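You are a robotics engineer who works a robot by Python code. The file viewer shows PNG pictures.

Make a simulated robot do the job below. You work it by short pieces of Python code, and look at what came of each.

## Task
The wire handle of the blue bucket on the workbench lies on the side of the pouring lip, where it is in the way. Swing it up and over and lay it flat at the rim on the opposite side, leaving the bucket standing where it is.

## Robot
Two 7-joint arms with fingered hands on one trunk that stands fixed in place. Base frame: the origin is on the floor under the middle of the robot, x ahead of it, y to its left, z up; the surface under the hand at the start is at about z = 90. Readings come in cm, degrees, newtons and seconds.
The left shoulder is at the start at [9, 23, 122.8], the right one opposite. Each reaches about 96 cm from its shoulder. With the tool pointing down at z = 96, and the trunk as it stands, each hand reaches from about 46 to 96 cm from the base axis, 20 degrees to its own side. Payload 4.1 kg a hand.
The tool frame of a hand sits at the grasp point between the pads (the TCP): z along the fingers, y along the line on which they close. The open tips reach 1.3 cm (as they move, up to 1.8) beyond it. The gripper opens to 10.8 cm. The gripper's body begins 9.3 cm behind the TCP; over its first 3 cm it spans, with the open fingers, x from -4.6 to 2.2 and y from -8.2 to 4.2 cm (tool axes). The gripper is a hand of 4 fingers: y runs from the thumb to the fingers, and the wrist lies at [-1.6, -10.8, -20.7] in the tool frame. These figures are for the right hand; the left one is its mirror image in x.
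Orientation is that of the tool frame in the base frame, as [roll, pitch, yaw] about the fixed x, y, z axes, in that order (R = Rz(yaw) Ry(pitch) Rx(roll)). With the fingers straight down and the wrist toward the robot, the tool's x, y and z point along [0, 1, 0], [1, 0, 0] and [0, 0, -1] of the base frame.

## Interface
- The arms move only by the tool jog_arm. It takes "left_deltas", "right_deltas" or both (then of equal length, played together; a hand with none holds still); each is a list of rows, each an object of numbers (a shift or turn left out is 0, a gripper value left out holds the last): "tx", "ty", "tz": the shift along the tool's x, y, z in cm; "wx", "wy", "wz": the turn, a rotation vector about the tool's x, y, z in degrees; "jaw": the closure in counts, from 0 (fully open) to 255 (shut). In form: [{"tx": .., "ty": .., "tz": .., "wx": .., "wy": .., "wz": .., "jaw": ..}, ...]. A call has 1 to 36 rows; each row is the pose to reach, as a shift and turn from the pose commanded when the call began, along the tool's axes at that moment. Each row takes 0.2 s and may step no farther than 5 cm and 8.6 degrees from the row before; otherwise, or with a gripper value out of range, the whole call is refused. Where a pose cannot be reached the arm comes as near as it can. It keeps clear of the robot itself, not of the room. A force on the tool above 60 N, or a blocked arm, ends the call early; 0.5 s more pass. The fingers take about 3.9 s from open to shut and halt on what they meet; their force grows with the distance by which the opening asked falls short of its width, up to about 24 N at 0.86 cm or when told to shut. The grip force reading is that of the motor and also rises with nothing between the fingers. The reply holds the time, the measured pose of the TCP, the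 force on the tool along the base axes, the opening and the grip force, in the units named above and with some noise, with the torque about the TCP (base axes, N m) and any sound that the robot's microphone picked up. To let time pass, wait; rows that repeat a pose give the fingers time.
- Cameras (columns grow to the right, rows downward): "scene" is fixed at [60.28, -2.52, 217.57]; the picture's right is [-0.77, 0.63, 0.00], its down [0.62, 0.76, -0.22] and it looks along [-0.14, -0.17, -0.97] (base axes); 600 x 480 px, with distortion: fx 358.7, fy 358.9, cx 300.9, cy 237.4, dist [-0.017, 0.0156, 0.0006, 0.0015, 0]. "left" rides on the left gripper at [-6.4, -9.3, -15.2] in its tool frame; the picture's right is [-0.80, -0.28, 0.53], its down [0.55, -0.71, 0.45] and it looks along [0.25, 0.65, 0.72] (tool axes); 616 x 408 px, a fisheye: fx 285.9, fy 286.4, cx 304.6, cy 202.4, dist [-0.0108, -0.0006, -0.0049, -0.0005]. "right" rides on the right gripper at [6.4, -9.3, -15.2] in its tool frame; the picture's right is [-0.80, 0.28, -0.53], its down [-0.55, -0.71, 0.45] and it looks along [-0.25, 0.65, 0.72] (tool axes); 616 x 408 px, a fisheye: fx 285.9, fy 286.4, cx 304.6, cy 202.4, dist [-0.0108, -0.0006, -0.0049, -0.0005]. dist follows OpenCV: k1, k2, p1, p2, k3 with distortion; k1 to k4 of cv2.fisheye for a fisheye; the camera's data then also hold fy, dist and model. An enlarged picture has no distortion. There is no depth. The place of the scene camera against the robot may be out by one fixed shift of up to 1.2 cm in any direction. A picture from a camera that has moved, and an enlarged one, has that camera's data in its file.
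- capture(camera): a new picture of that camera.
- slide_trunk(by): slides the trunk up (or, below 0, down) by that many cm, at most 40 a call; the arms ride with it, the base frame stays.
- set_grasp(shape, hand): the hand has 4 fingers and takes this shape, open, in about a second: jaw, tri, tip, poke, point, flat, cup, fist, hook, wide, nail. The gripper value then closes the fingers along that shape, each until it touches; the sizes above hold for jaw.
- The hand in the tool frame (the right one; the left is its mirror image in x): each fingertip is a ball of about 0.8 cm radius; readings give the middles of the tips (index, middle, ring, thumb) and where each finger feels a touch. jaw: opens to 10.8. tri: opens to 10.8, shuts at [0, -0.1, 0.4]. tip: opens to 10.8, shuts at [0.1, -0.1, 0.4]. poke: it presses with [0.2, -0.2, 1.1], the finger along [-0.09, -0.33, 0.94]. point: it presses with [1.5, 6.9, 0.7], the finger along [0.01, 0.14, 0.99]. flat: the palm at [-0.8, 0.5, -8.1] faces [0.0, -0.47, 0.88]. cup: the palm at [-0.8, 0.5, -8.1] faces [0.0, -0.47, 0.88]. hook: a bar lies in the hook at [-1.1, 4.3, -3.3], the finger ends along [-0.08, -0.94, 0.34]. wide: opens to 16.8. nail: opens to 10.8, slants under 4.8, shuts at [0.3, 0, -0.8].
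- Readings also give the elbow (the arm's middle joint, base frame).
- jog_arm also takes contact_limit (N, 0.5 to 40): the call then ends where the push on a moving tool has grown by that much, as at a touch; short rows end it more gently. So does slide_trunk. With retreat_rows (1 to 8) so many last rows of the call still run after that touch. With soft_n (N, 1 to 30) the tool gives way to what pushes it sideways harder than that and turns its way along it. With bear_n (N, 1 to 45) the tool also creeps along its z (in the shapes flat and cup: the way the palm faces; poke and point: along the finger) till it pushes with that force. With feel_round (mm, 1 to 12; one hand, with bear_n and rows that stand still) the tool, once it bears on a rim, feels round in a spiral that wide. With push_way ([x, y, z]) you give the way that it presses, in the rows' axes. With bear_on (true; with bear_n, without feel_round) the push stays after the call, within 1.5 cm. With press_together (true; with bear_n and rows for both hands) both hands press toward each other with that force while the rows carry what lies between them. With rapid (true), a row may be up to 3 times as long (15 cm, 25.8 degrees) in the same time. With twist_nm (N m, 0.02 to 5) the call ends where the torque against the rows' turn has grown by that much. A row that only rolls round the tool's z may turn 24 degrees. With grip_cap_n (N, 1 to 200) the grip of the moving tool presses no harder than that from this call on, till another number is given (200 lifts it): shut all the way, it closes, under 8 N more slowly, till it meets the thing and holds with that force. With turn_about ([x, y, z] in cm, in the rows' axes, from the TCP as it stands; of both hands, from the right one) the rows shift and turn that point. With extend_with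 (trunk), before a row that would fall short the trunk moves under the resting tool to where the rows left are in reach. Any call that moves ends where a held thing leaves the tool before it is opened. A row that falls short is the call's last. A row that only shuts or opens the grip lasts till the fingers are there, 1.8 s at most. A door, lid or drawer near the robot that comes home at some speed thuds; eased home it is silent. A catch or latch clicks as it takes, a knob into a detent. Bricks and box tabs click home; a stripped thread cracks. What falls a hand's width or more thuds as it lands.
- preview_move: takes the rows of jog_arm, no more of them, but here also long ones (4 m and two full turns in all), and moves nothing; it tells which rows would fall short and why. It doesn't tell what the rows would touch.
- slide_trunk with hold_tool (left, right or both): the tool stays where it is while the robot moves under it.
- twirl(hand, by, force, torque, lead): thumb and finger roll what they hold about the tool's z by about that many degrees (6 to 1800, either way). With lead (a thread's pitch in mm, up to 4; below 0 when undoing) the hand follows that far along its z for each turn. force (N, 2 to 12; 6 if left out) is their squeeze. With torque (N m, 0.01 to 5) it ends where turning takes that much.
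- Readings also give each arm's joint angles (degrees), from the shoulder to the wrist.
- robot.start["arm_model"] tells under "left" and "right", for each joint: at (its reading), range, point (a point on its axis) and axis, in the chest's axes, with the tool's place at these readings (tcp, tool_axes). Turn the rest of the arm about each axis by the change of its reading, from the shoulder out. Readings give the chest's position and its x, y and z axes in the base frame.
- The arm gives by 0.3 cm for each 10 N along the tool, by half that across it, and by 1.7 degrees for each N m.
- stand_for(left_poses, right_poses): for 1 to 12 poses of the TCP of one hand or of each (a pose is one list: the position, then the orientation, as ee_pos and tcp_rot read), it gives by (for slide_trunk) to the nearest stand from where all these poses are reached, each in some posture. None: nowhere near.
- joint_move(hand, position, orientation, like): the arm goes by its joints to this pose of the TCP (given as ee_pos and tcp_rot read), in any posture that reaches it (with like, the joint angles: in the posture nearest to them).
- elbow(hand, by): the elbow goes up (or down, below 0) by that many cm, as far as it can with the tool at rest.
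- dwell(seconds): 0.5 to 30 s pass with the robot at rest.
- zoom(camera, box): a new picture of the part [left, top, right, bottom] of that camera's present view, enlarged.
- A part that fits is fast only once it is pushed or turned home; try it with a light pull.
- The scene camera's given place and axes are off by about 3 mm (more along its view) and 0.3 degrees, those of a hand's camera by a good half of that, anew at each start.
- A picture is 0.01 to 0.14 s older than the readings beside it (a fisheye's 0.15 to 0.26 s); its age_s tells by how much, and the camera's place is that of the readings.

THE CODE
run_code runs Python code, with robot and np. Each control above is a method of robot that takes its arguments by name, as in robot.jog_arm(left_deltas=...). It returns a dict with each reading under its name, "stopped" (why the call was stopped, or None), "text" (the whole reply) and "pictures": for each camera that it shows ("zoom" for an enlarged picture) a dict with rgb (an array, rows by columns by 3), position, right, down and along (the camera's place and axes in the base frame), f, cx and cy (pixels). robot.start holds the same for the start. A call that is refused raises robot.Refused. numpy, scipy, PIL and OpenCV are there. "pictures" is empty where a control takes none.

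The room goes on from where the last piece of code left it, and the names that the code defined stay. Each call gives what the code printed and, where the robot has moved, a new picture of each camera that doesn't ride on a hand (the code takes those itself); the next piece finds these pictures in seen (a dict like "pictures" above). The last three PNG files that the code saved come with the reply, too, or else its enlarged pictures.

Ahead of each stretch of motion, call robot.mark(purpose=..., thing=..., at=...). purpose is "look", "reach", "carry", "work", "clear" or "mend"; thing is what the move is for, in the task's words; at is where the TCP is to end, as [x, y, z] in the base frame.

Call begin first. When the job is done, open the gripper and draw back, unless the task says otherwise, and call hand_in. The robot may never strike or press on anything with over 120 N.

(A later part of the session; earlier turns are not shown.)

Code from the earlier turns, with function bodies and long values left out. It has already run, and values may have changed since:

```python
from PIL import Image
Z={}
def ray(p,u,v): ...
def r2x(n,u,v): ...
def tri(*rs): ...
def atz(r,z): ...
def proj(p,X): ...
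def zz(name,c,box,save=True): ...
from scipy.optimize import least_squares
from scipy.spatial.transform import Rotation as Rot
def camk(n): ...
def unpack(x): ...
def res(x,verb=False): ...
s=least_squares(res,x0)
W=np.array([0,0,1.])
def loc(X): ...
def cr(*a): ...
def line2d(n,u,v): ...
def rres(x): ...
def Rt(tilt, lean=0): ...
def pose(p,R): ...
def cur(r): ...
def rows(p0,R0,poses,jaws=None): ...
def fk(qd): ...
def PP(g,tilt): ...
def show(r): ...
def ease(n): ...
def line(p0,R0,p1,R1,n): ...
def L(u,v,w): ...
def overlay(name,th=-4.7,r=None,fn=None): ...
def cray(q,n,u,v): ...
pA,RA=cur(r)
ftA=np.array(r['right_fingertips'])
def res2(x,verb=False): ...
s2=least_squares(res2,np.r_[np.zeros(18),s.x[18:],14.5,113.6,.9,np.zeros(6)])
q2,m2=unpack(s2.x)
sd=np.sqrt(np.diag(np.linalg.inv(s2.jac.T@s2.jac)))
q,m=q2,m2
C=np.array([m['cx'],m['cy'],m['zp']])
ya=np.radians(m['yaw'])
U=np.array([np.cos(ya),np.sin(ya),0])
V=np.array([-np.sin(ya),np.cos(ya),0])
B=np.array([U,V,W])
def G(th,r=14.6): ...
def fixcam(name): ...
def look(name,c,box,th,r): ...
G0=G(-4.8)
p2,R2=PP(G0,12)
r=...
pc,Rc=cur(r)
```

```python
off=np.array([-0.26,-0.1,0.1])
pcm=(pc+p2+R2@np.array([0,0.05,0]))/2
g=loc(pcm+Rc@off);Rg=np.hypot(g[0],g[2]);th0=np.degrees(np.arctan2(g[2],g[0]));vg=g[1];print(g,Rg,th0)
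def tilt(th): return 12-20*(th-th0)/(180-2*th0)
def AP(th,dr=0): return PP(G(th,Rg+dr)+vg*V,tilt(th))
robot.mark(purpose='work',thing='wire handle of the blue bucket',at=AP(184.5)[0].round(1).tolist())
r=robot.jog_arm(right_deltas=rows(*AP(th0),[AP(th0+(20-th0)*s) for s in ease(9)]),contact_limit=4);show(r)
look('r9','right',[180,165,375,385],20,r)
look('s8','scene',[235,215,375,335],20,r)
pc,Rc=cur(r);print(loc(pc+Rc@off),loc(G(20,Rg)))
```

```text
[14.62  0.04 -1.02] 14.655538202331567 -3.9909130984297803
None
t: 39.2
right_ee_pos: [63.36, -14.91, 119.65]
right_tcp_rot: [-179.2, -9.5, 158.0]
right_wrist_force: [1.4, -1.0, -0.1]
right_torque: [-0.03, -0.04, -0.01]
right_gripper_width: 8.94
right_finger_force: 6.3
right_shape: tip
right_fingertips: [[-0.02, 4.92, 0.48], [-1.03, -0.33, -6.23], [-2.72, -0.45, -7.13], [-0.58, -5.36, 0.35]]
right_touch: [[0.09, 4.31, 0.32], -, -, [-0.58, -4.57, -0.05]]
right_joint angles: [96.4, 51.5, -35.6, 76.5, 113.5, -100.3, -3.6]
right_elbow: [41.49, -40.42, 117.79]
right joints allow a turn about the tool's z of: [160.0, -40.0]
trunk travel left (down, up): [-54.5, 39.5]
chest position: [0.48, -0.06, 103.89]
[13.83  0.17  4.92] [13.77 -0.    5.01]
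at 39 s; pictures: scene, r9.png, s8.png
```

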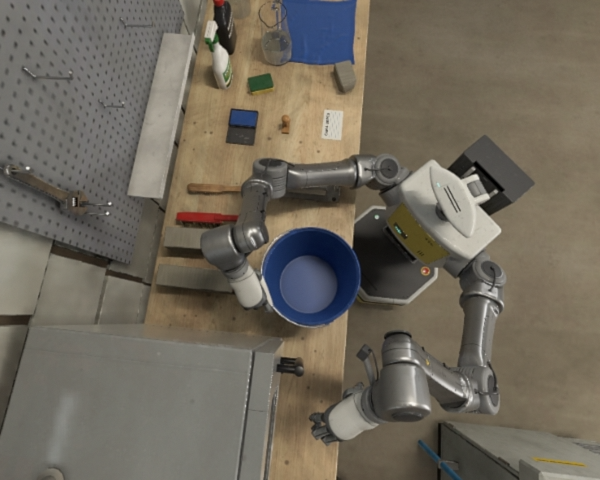

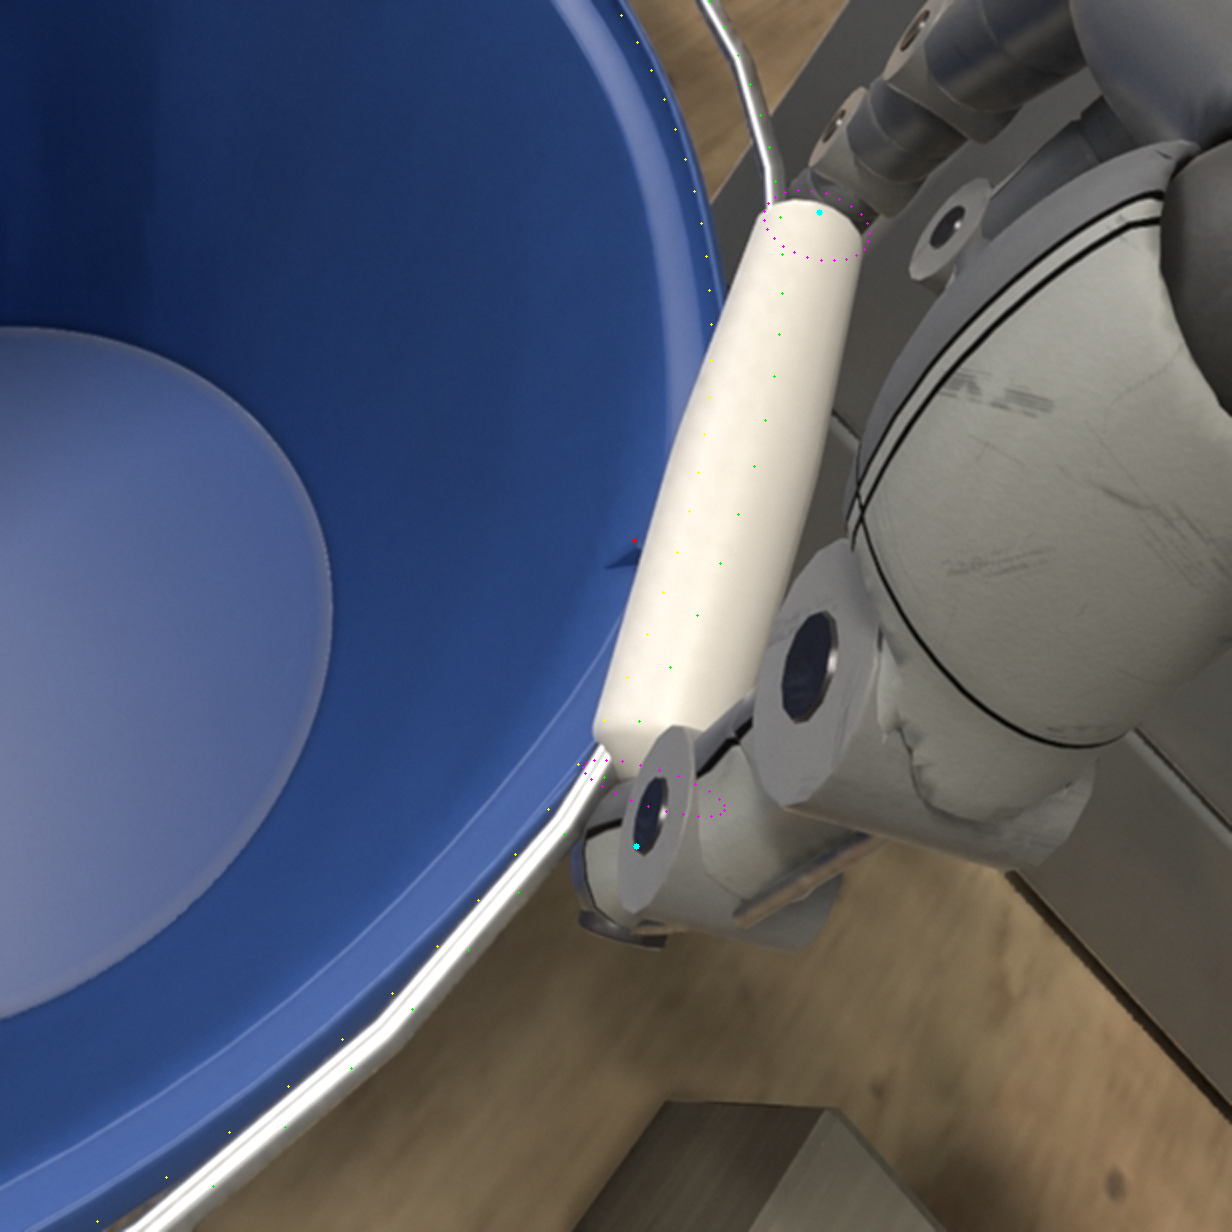

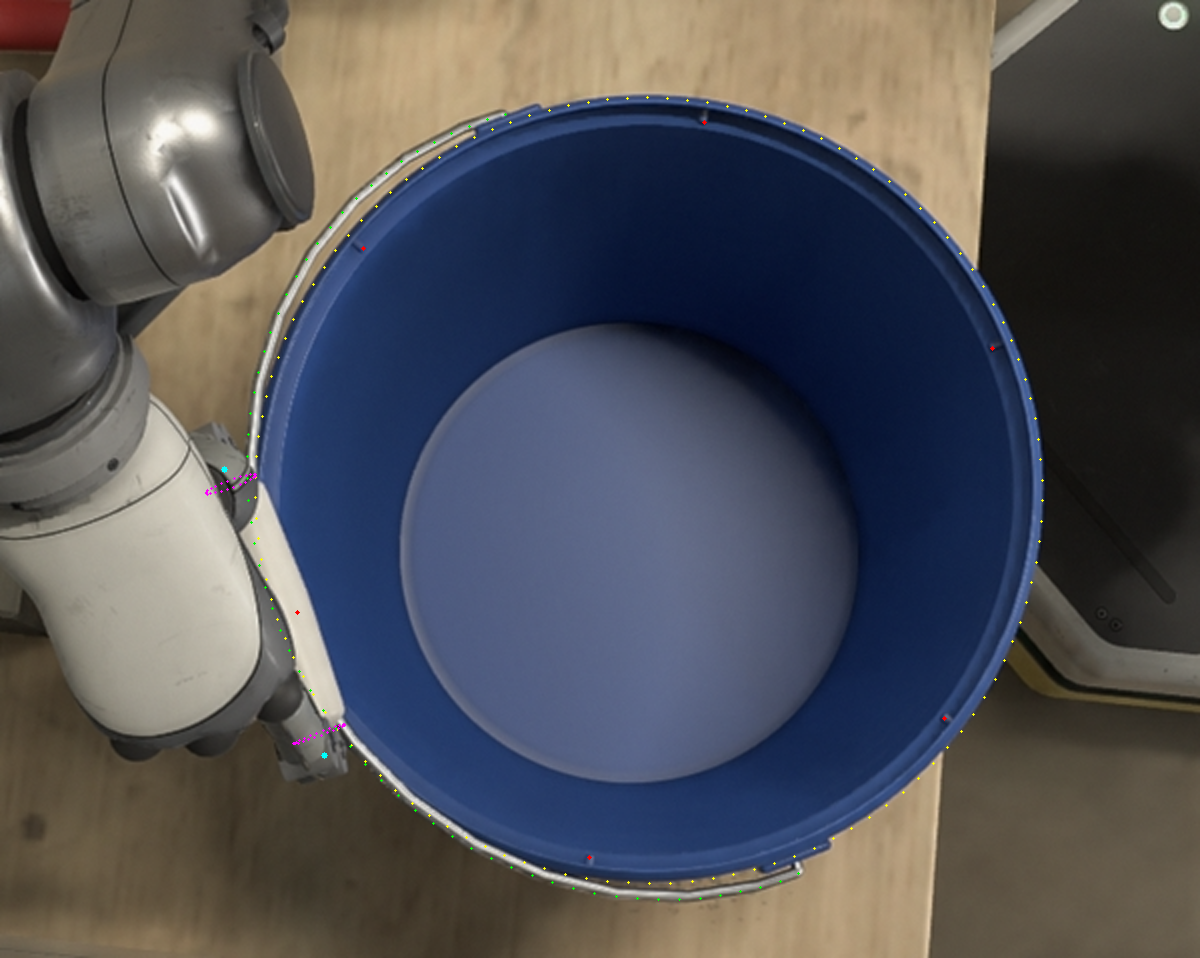

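```python
tx=robot.preview_move(right_deltas=rows(*AP(20),[AP(t) for t in np.linspace(25,186,30)]))['text'];print(tx)
if tx.startswith('every'):
    r=robot.jog_arm(right_deltas=rows(*AP(20),[AP(20+145*s) for s in ease(36)]),contact_limit=10);show(r)
    pc,Rc=cur(r);g=loc(pc+Rc@off);thn=np.degrees(np.arctan2(g[2],g[0]));print(g,thn)
    look('r9','right',[200,165,395,385],thn,r)
    look('s8','scene',[235,215,375,335],thn,r)
```

```text
every row is in reach
right fingertips at the last pose, as now bent (base frame): [[38.3, -1.5, 112.6], [36.3, -6.3, 119.4], [37.7, -7.1, 120.4], [35.0, -11.2, 112.8]]
stopped in row 17 (right hand): the held thing left the tool; the commanded pose is now the measured one
t: 46.1
right_ee_pos: [52.13, -11.18, 129.14]
right_tcp_rot: [-179.5, -2.8, 158.2]
right_wrist_force: [-0.5, -0.5, 0.1]
right_torque: [0.04, -0.04, -0.02]
right_gripper_width: 6.42
right_finger_force: 0.0
right_shape: tip
right_fingertips: [[0.11, 3.61, 0.41], [-1.03, -0.33, -6.23], [-2.72, -0.45, -7.13], [-0.36, -4.04, 0.31]]
right_joint angles: [106.3, 55.2, -32.7, 89.4, 118.6, -101.4, 11.5]
right_elbow: [38.4, -40.93, 123.97]
right joints allow a turn about the tool's z of: [160.0, -50.0]
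trunk travel left (down, up): [-54.6, 39.4]
chest position: [0.57, -0.02, 103.83]
stopped in row 17 (right hand): the held thing left the tool; the commanded pose is now the measured one
[ 2.01  0.15 14.44] 82.0755368678138
at 47 s; pictures: scene, r9.png, s8.png
```

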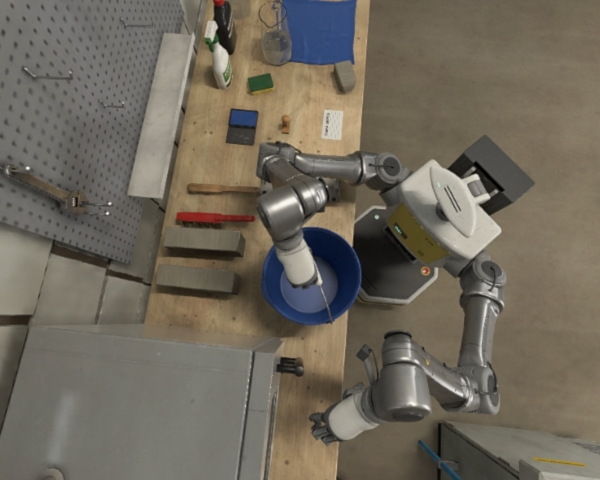

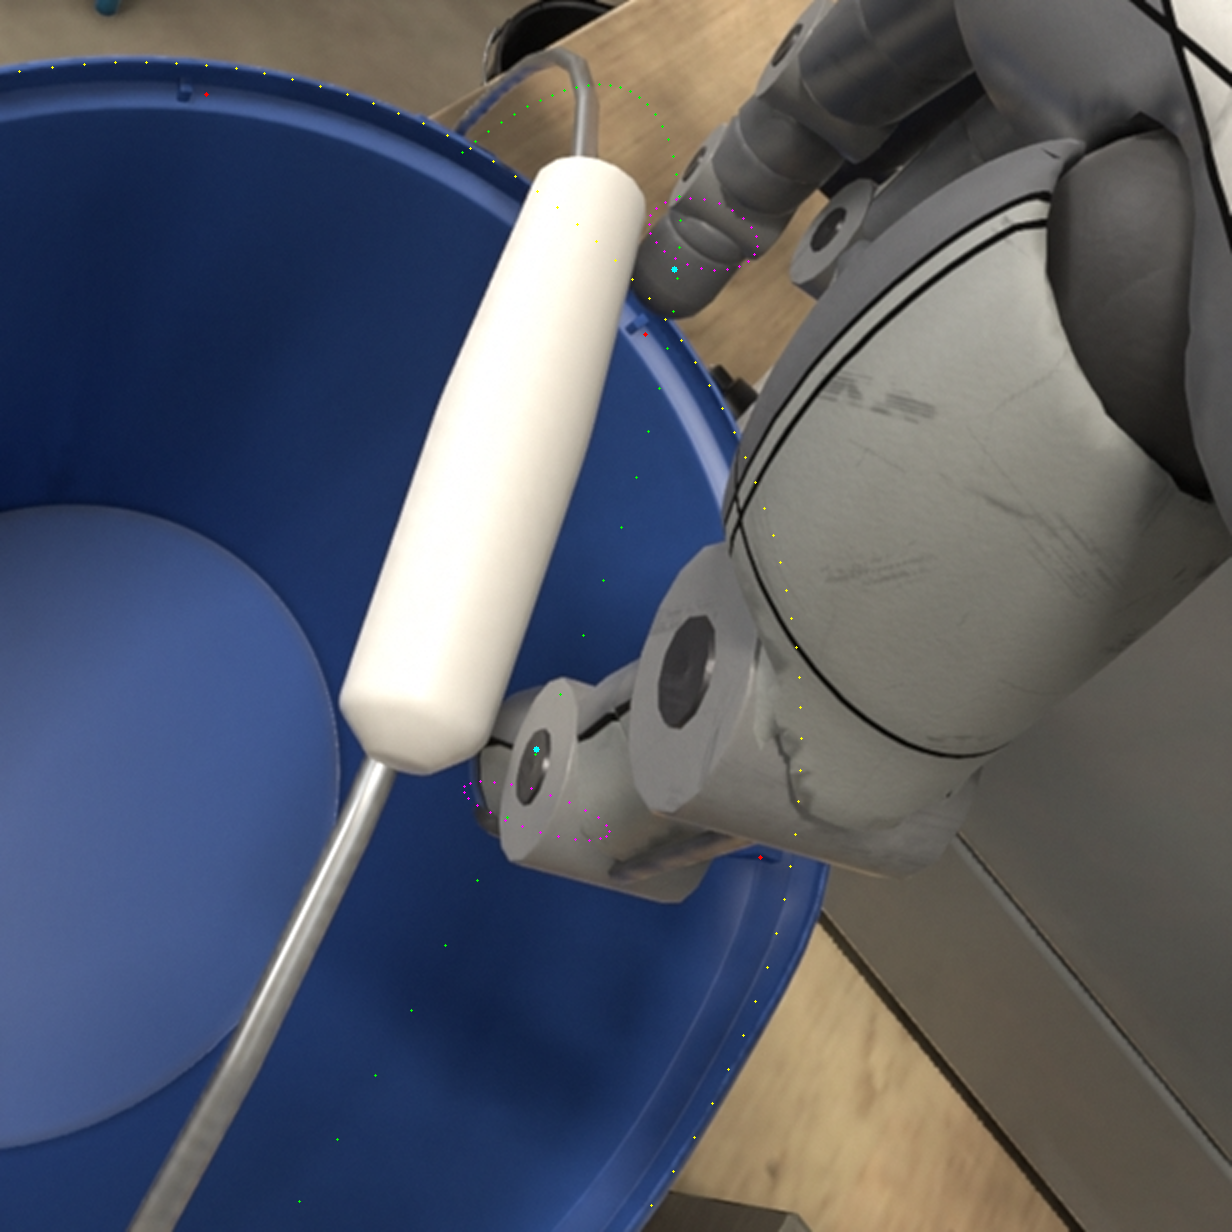

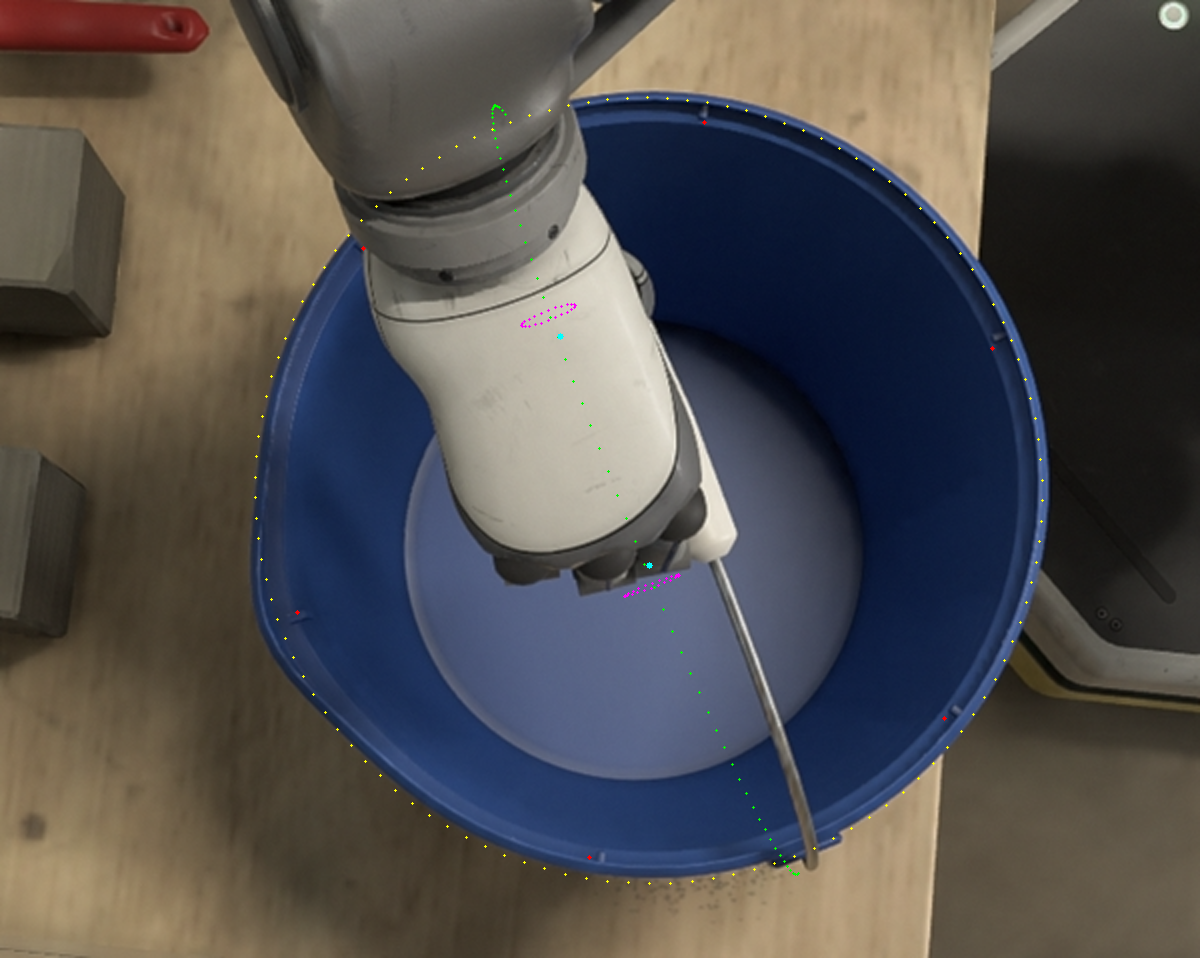

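```python
zz('r10','right',[200,165,395,385])
zz('s9','scene',[235,215,375,335])
pl=robot.capture(camera='left')['pictures']['left'];Z['lB']=pl
print(proj(pl,np.array([G(88)+4.5*V,G(88),C+14.6*V])))
Image.fromarray(pl['rgb'][100:408,400:616]).resize((864,1232),Image.LANCZOS).save('left.png')
```

```text
[[657.16277628 237.20487103]
 [678.61622808 215.85572888]
 [524.53500213 321.00732561]]
at 48 s; pictures: r10.png, s9.png, left.png
```

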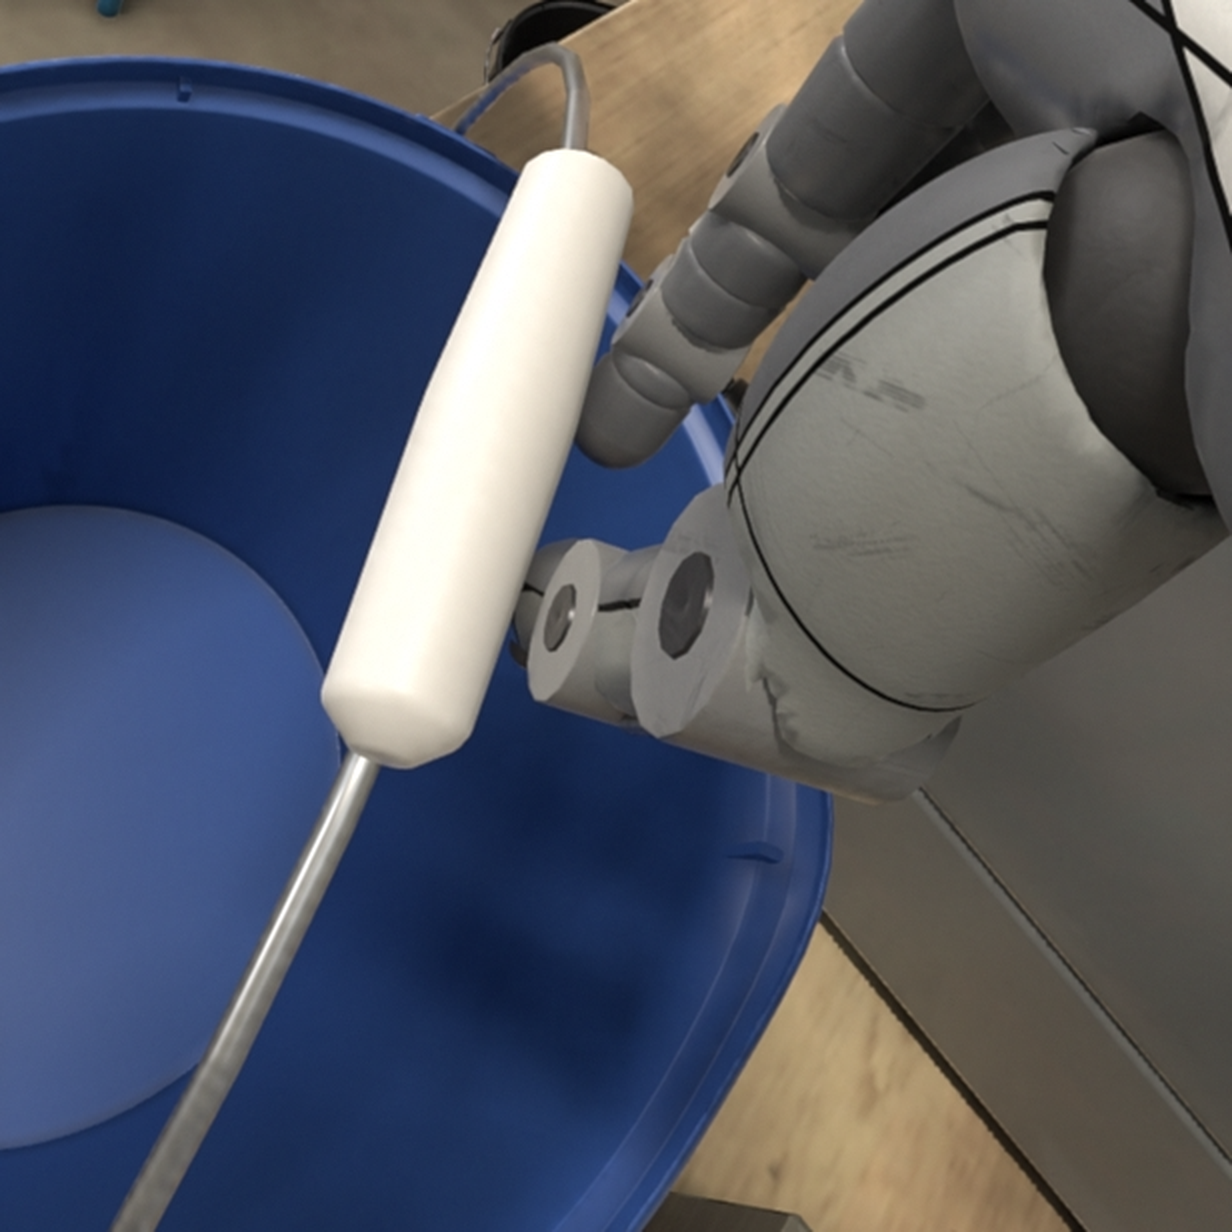

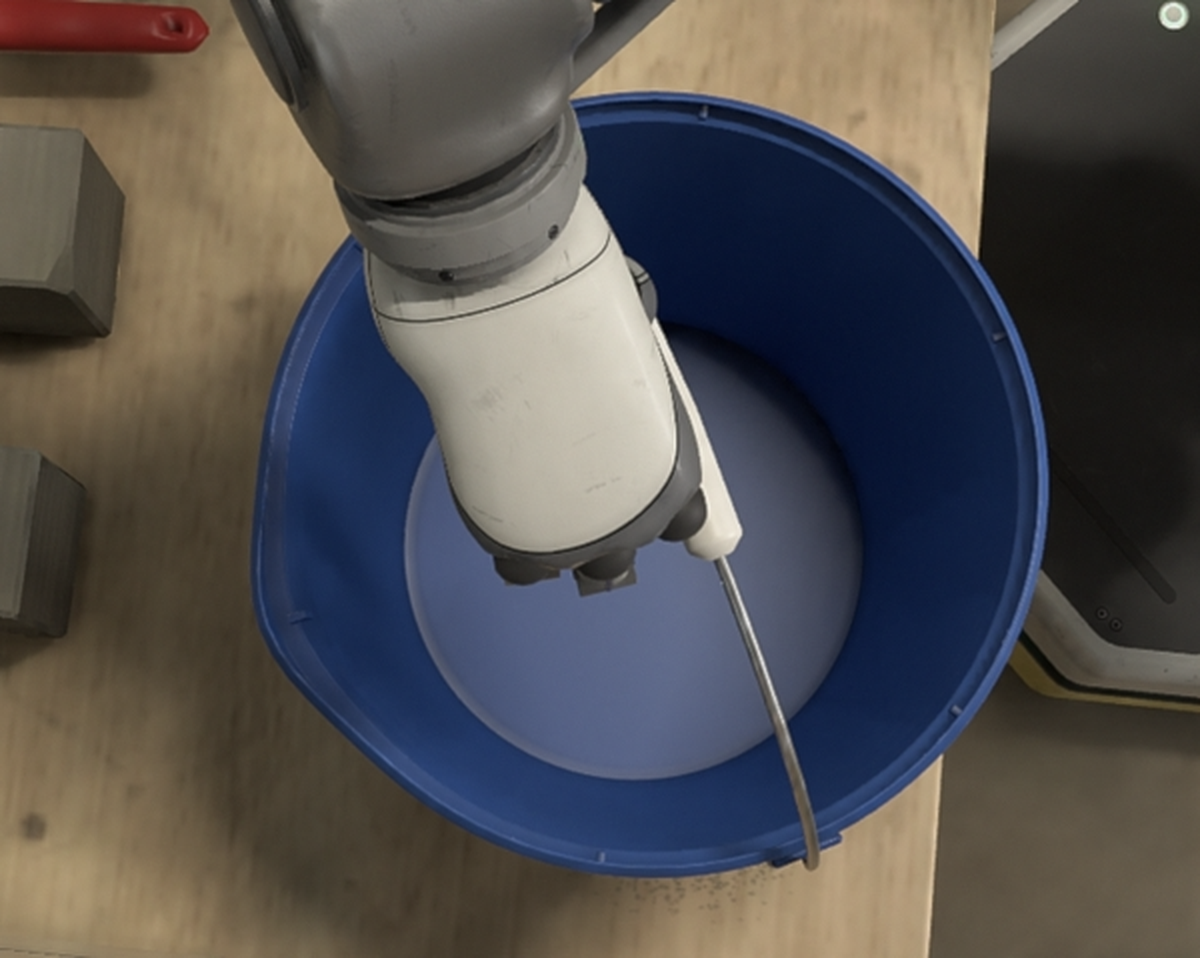

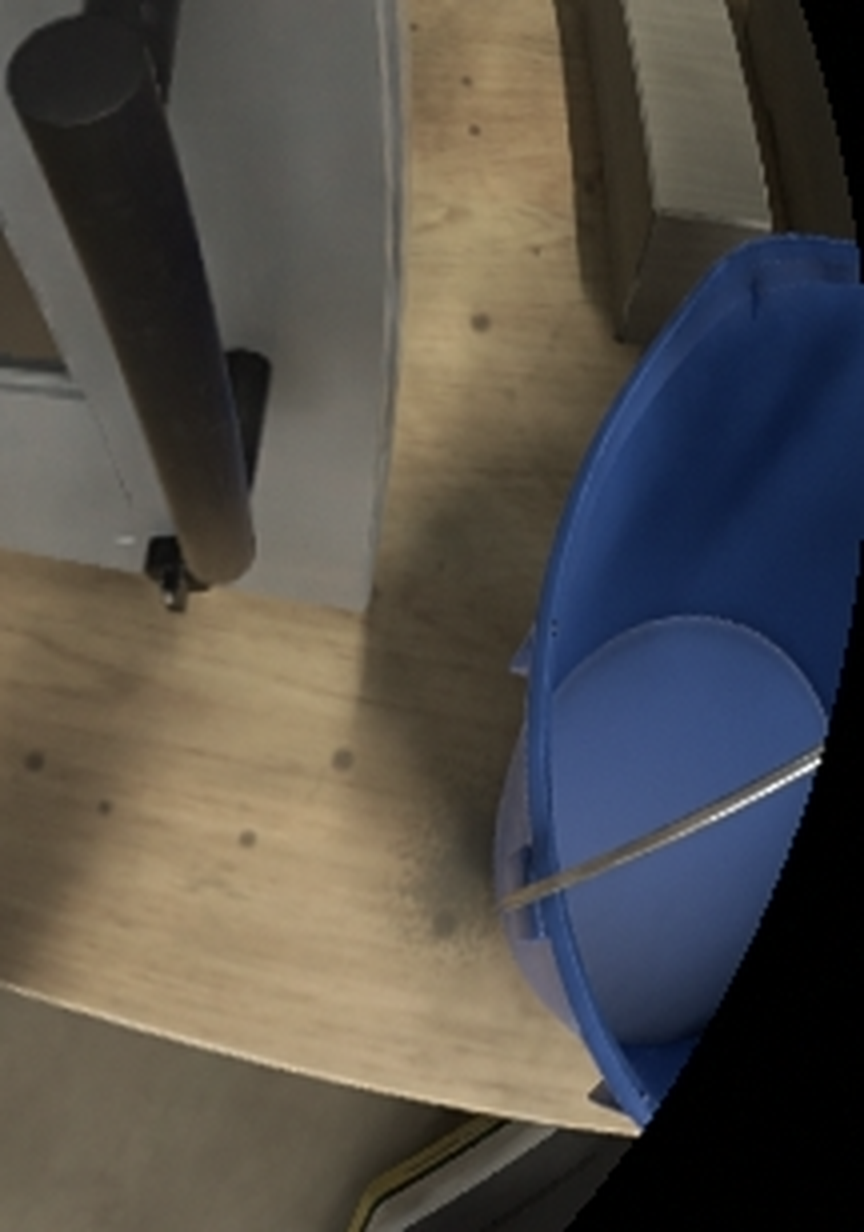

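```python
zz('r11','right',[200,165,395,385])
zz('s10','scene',[235,215,375,335])
def resb(x,verb=False):
    out=[]
    def P(r,a,z): return np.array([x[0]+r*np.cos(np.radians(x[2]+a)),x[1]+r*np.sin(np.radians(x[2]+a)),z])
    for X,o in [(P(m['rr'],0,m['zr']),('s9',303,616)),(P(m['rr'],60,m['zr']),('s9',601,853)),(P(m['rr'],120,m['zr']),('s9',953,709)),(P(m['rr'],180,m['zr']),('s9',993,339)),(P(m['rr'],240,m['zr']),('s9',703,116)),(P(m['wp'],90,m['zp']),('s9',811,864)),(P(m['rr'],120,m['zr']),('r10',184,87)),(P(m['rr'],0,m['zr']),('r10',757,849))]:
        oo,d=cr(*o);e=np.cross(X-oo,d);out.extend(e)
        if verb: print(o,np.linalg.norm(e).round(2))
    return np.array(out)
sb=least_squares(resb,[m['cx'],m['cy'],m['yaw']]);resb(sb.x,True);print(sb.x)
```

```text
('s9', 303, 616) 0.07
('s9', 601, 853) 0.01
('s9', 953, 709) 0.03
('s9', 993, 339) 0.05
('s9', 703, 116) 0.06
('s9', 811, 864) 0.06
('r10', 184, 87) 0.11
('r10', 757, 849) 0.09
[ 50.13943393 -10.88481316 -17.36358367]
at 48 s; pictures: r11.png, s10.png
```

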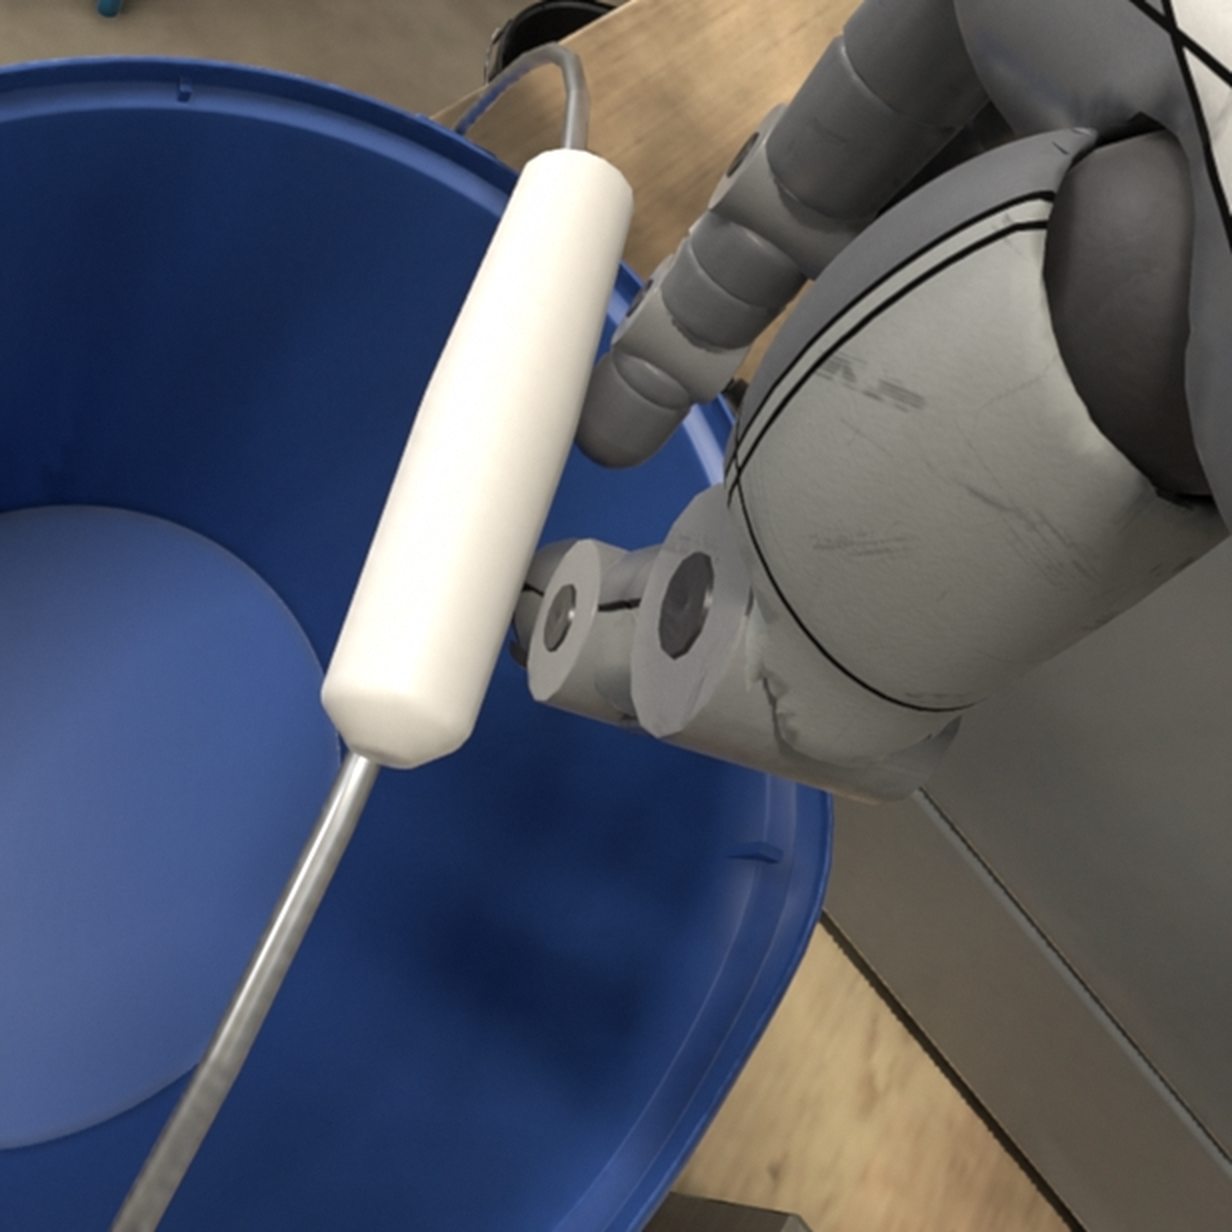

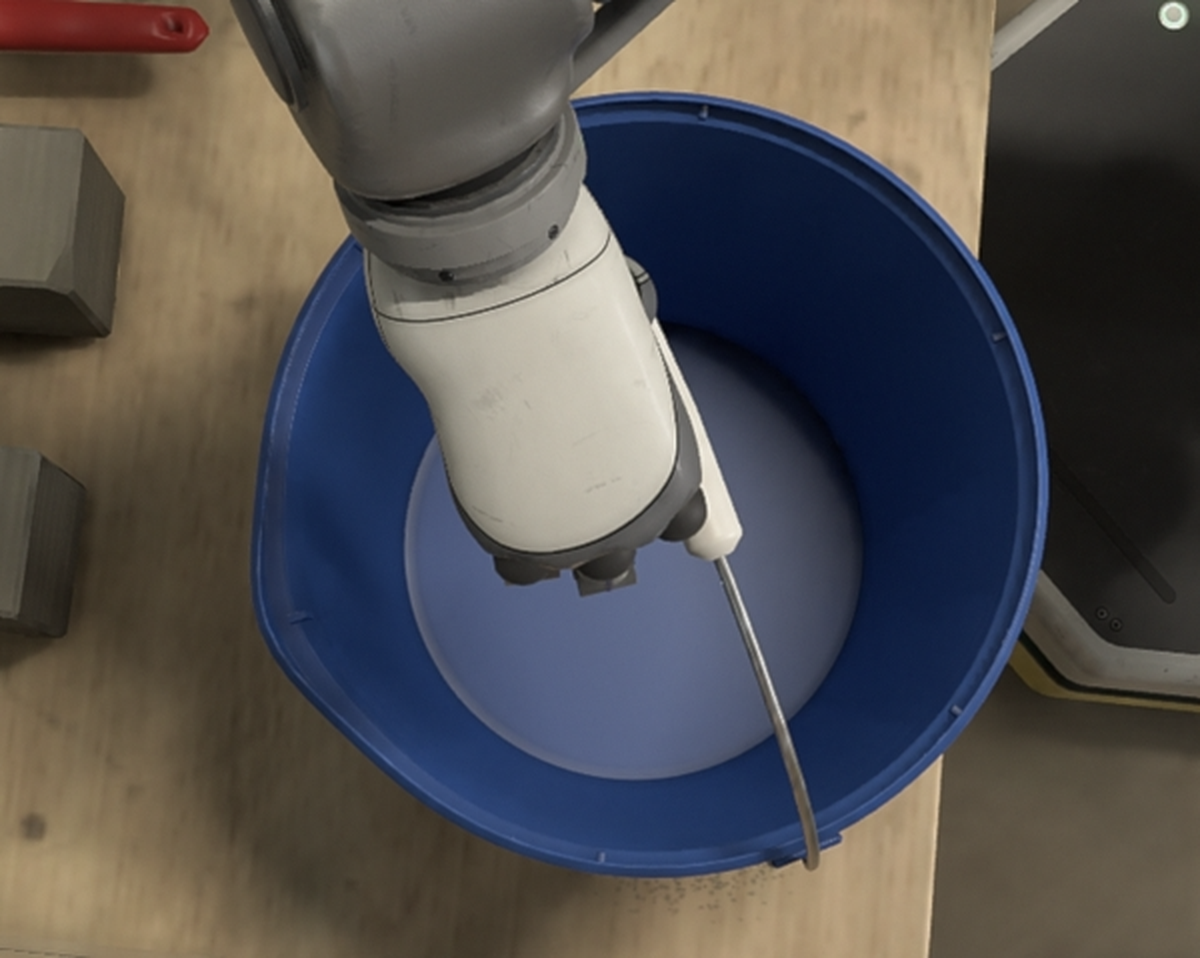

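```python
C0=C.copy();yaw0=m['yaw']
def setb(x):
    global C,U,V,B
    C=np.array([x[0],x[1],m['zp']]);ya=np.radians(x[2]);U=np.array([np.cos(ya),np.sin(ya),0]);V=np.array([-np.sin(ya),np.cos(ya),0]);B=np.array([U,V,W])
setb(sb.x)
def resg(x,pts):
    out=[]
    for a in pts:
        o,d=cr(*a);n=np.cross(d,V);n/=np.linalg.norm(n);out.append(abs((L(x[0],0,x[1])-o)@n)-x[2])
    return out
pts=[('r11',322,695),('r11',474,725),('r11',524,168),('r11',634,195),('s10',686,543),('s10',743,533)]
sg=least_squares(resg,[0.2,14.6,.9],args=(pts,));print(sg.x.round(2),np.round(sg.fun,2))
sg2=least_squares(lambda x:resg([sg.x[0],sg.x[1],x[0]],[('r11',428,385),('r11',582,420)]),[1]);print('mid radius',sg2.x)
def onplane(a,u):
    o,d=cr(*a);t=(u-(o-C)@U)/(d@U);return loc(o+t*d)
for a in [('r11',361,763),('r11',326,850),('r11',255,990),('r11',135,1228),('r11',575,150),('r11',578,95),('r11',568,58),('r11',398,710),('r11',579,181),('r11',392,752)]: print(a,onplane(a,sg.x[0]))
pc,Rc=cur(r);print(Rc.T@(L(sg.x[0],0,sg.x[1])-pc))
overlay(fixcam('r11'),th=np.degrees(np.arctan2(sg.x[1],sg.x[0])),fn='r11')
```

```text
[ 0.   14.86  0.86] [-0.02  0.04  0.02 -0.04  0.    0.  ]
mid radius [1.04434125]
('r11', 361, 763) [ 0.   -4.62 14.21]
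('r11', 326, 850) [ 0.   -5.55 14.06]
('r11', 255, 990) [ 0.   -6.92 13.23]
('r11', 135, 1228) [ 0.   -9.15 11.92]
('r11', 575, 150) [ 0.    5.29 13.84]
('r11', 578, 95) [ 0.    7.4  12.71]
('r11', 568, 58) [ 0.    9.86 10.8 ]
('r11', 398, 710) [ 0.   -4.13 14.95]
('r11', 579, 181) [ 0.    4.07 14.71]
('r11', 392, 752) [ 0.   -4.65 15.29]
[ 1.96808249 -0.46679589 -0.20771287]
at 48 s; pictures: r11.png
```

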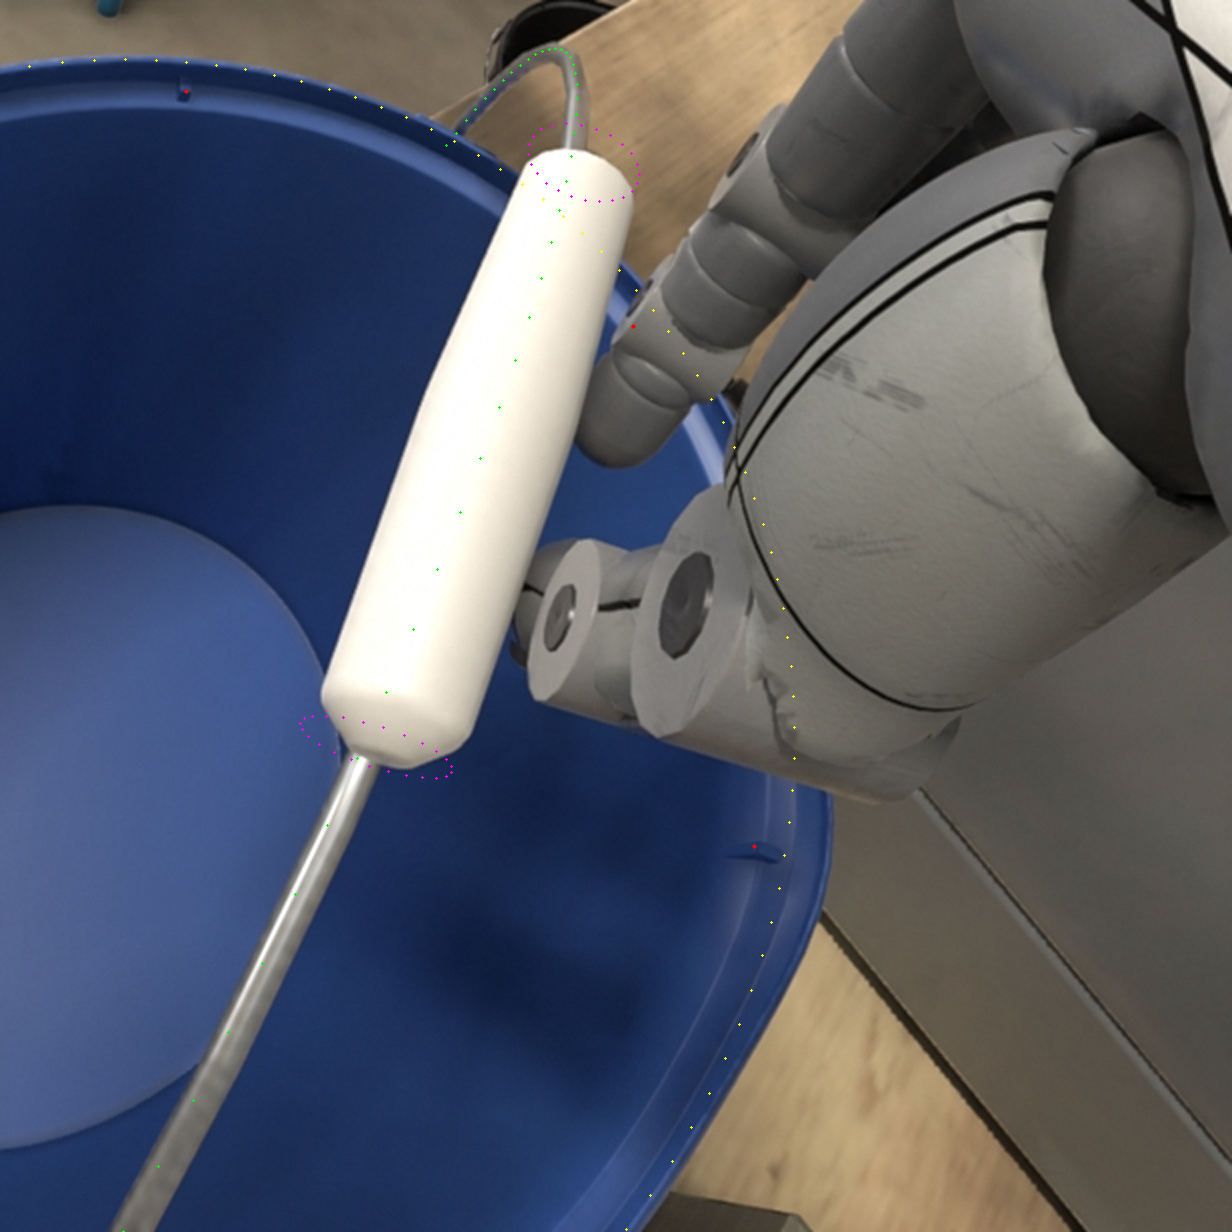

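```python
robot.mark(purpose='mend',thing='wire handle of the blue bucket',at=[49.9,-10.7,130.1])
r=robot.jog_arm(right_deltas=[{'ty':-0.15,'jaw':0},{'ty':-0.3,'jaw':0}]+[{'ty':-0.3,'jaw':0}]*12);show(r)
look('r12','right',[200,165,395,385],90,r)
```

```text
None
t: 51.0
right_ee_pos: [52.03, -11.53, 129.14]
right_tcp_rot: [-179.6, -3.0, 158.3]
right_wrist_force: [0.1, 0.7, 0.6]
right_mean force: [-0.09, -0.12, 0.23]
right_torque: [-0.02, 0.01, 0.02]
right_gripper_width: 10.18
right_finger_force: 0.0
right_shape: tip
right_fingertips: [[0.01, 6.07, 0.36], [-1.01, -0.43, -5.08], [-2.73, -0.76, -5.86], [-0.76, -6.11, 0.25]]
right_joint angles: [106.2, 55.5, -32.5, 89.5, 118.9, -101.6, 11.6]
right_elbow: [38.47, -41.21, 123.98]
right joints allow a turn about the tool's z of: [160.0, -50.0]
trunk travel left (down, up): [-54.6, 39.4]
chest position: [0.58, -0.02, 103.83]
at 52 s; pictures: scene, r12.png
```

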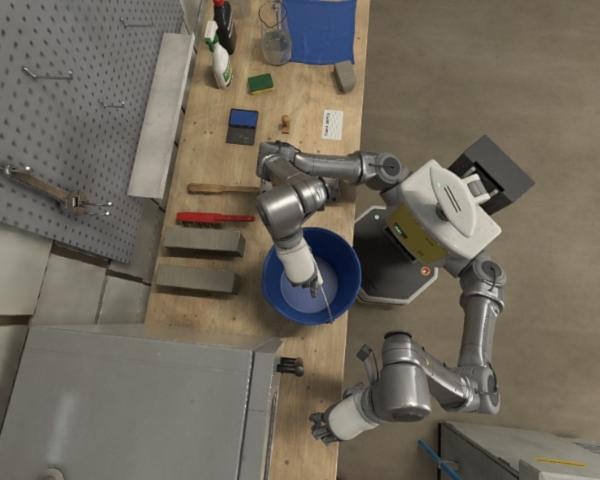

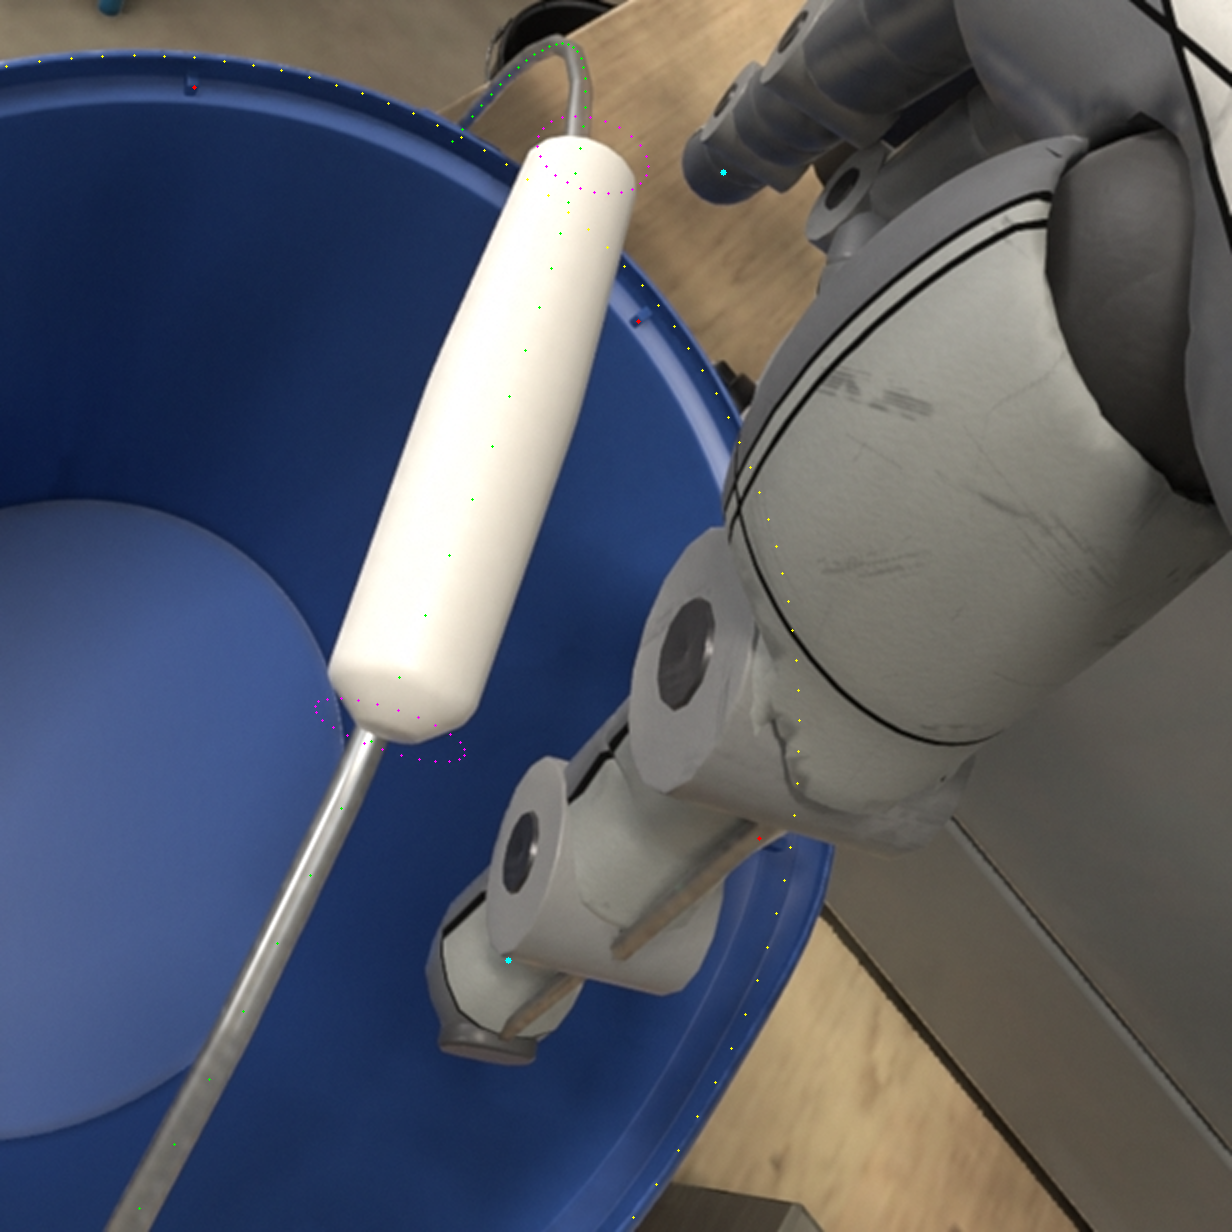

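```python
pts=[('r12',329,672),('r12',478,703),('r12',527,155),('r12',635,183),('s10',686,543),('s10',743,533)]
sg=least_squares(resg,[0.,14.8,.9],args=(pts,));print(sg.x.round(2),np.round(sg.fun,2))
m['zp']=114.75;setb(sb.x)
off=np.array([-0.3,-0.1,0.42])
ug=float(np.clip(sg.x[0],-.15,.1))
p3,R3=PP(L(ug,0,129.65-114.75),4)
robot.mark(purpose='mend',thing='wire handle of the blue bucket',at=p3.round(1).tolist())
pc,Rc=cur(r)
ps=line(pc,Rc,p3,R3,6)
ps=[(np.r_[p[:2],pc[2]+(p3[2]-pc[2])*min(1,(i+1)/2)],R) for i,(p,R) in enumerate(ps)]
r=robot.jog_arm(right_deltas=rows(pc,Rc,ps));show(r);print(p3)
def G(th,r=14.65): return C+r*(np.cos(np.radians(th))*U+np.sin(np.radians(th))*W)
look('r13','right',[200,165,395,385],90,r)
look('s11','scene',[280,240,350,305],90,r)
pc,Rc=cur(r);print(loc(pc+Rc@off))
```

```text
[-0.03 14.52  0.87] [-0.03  0.05  0.03 -0.05 -0.   -0.  ]
None
t: 53.2
right_ee_pos: [49.89, -10.96, 130.02]
right_tcp_rot: [-179.7, -3.5, 159.2]
right_wrist_force: [0.4, 0.0, 0.2]
right_torque: [0.02, 0.04, 0.01]
right_gripper_width: 10.18
right_finger_force: 0.0
right_shape: tip
right_fingertips: [[0.01, 6.07, 0.36], [-1.01, -0.43, -5.08], [-2.73, -0.76, -5.86], [-0.76, -6.11, 0.25]]
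right_joint angles: [107.4, 55.6, -31.6, 90.9, 120.8, -101.7, 14.1]
right_elbow: [37.85, -41.03, 124.61]
right joints allow a turn about the tool's z of: [160.0, -50.0]
trunk travel left (down, up): [-54.6, 39.4]
chest position: [0.57, -0.02, 103.83]
[ 49.89681873 -10.68625692 130.0894676 ]
[ 0.05 -0.26 14.83]
at 55 s; pictures: scene, r13.png, s11.png
```

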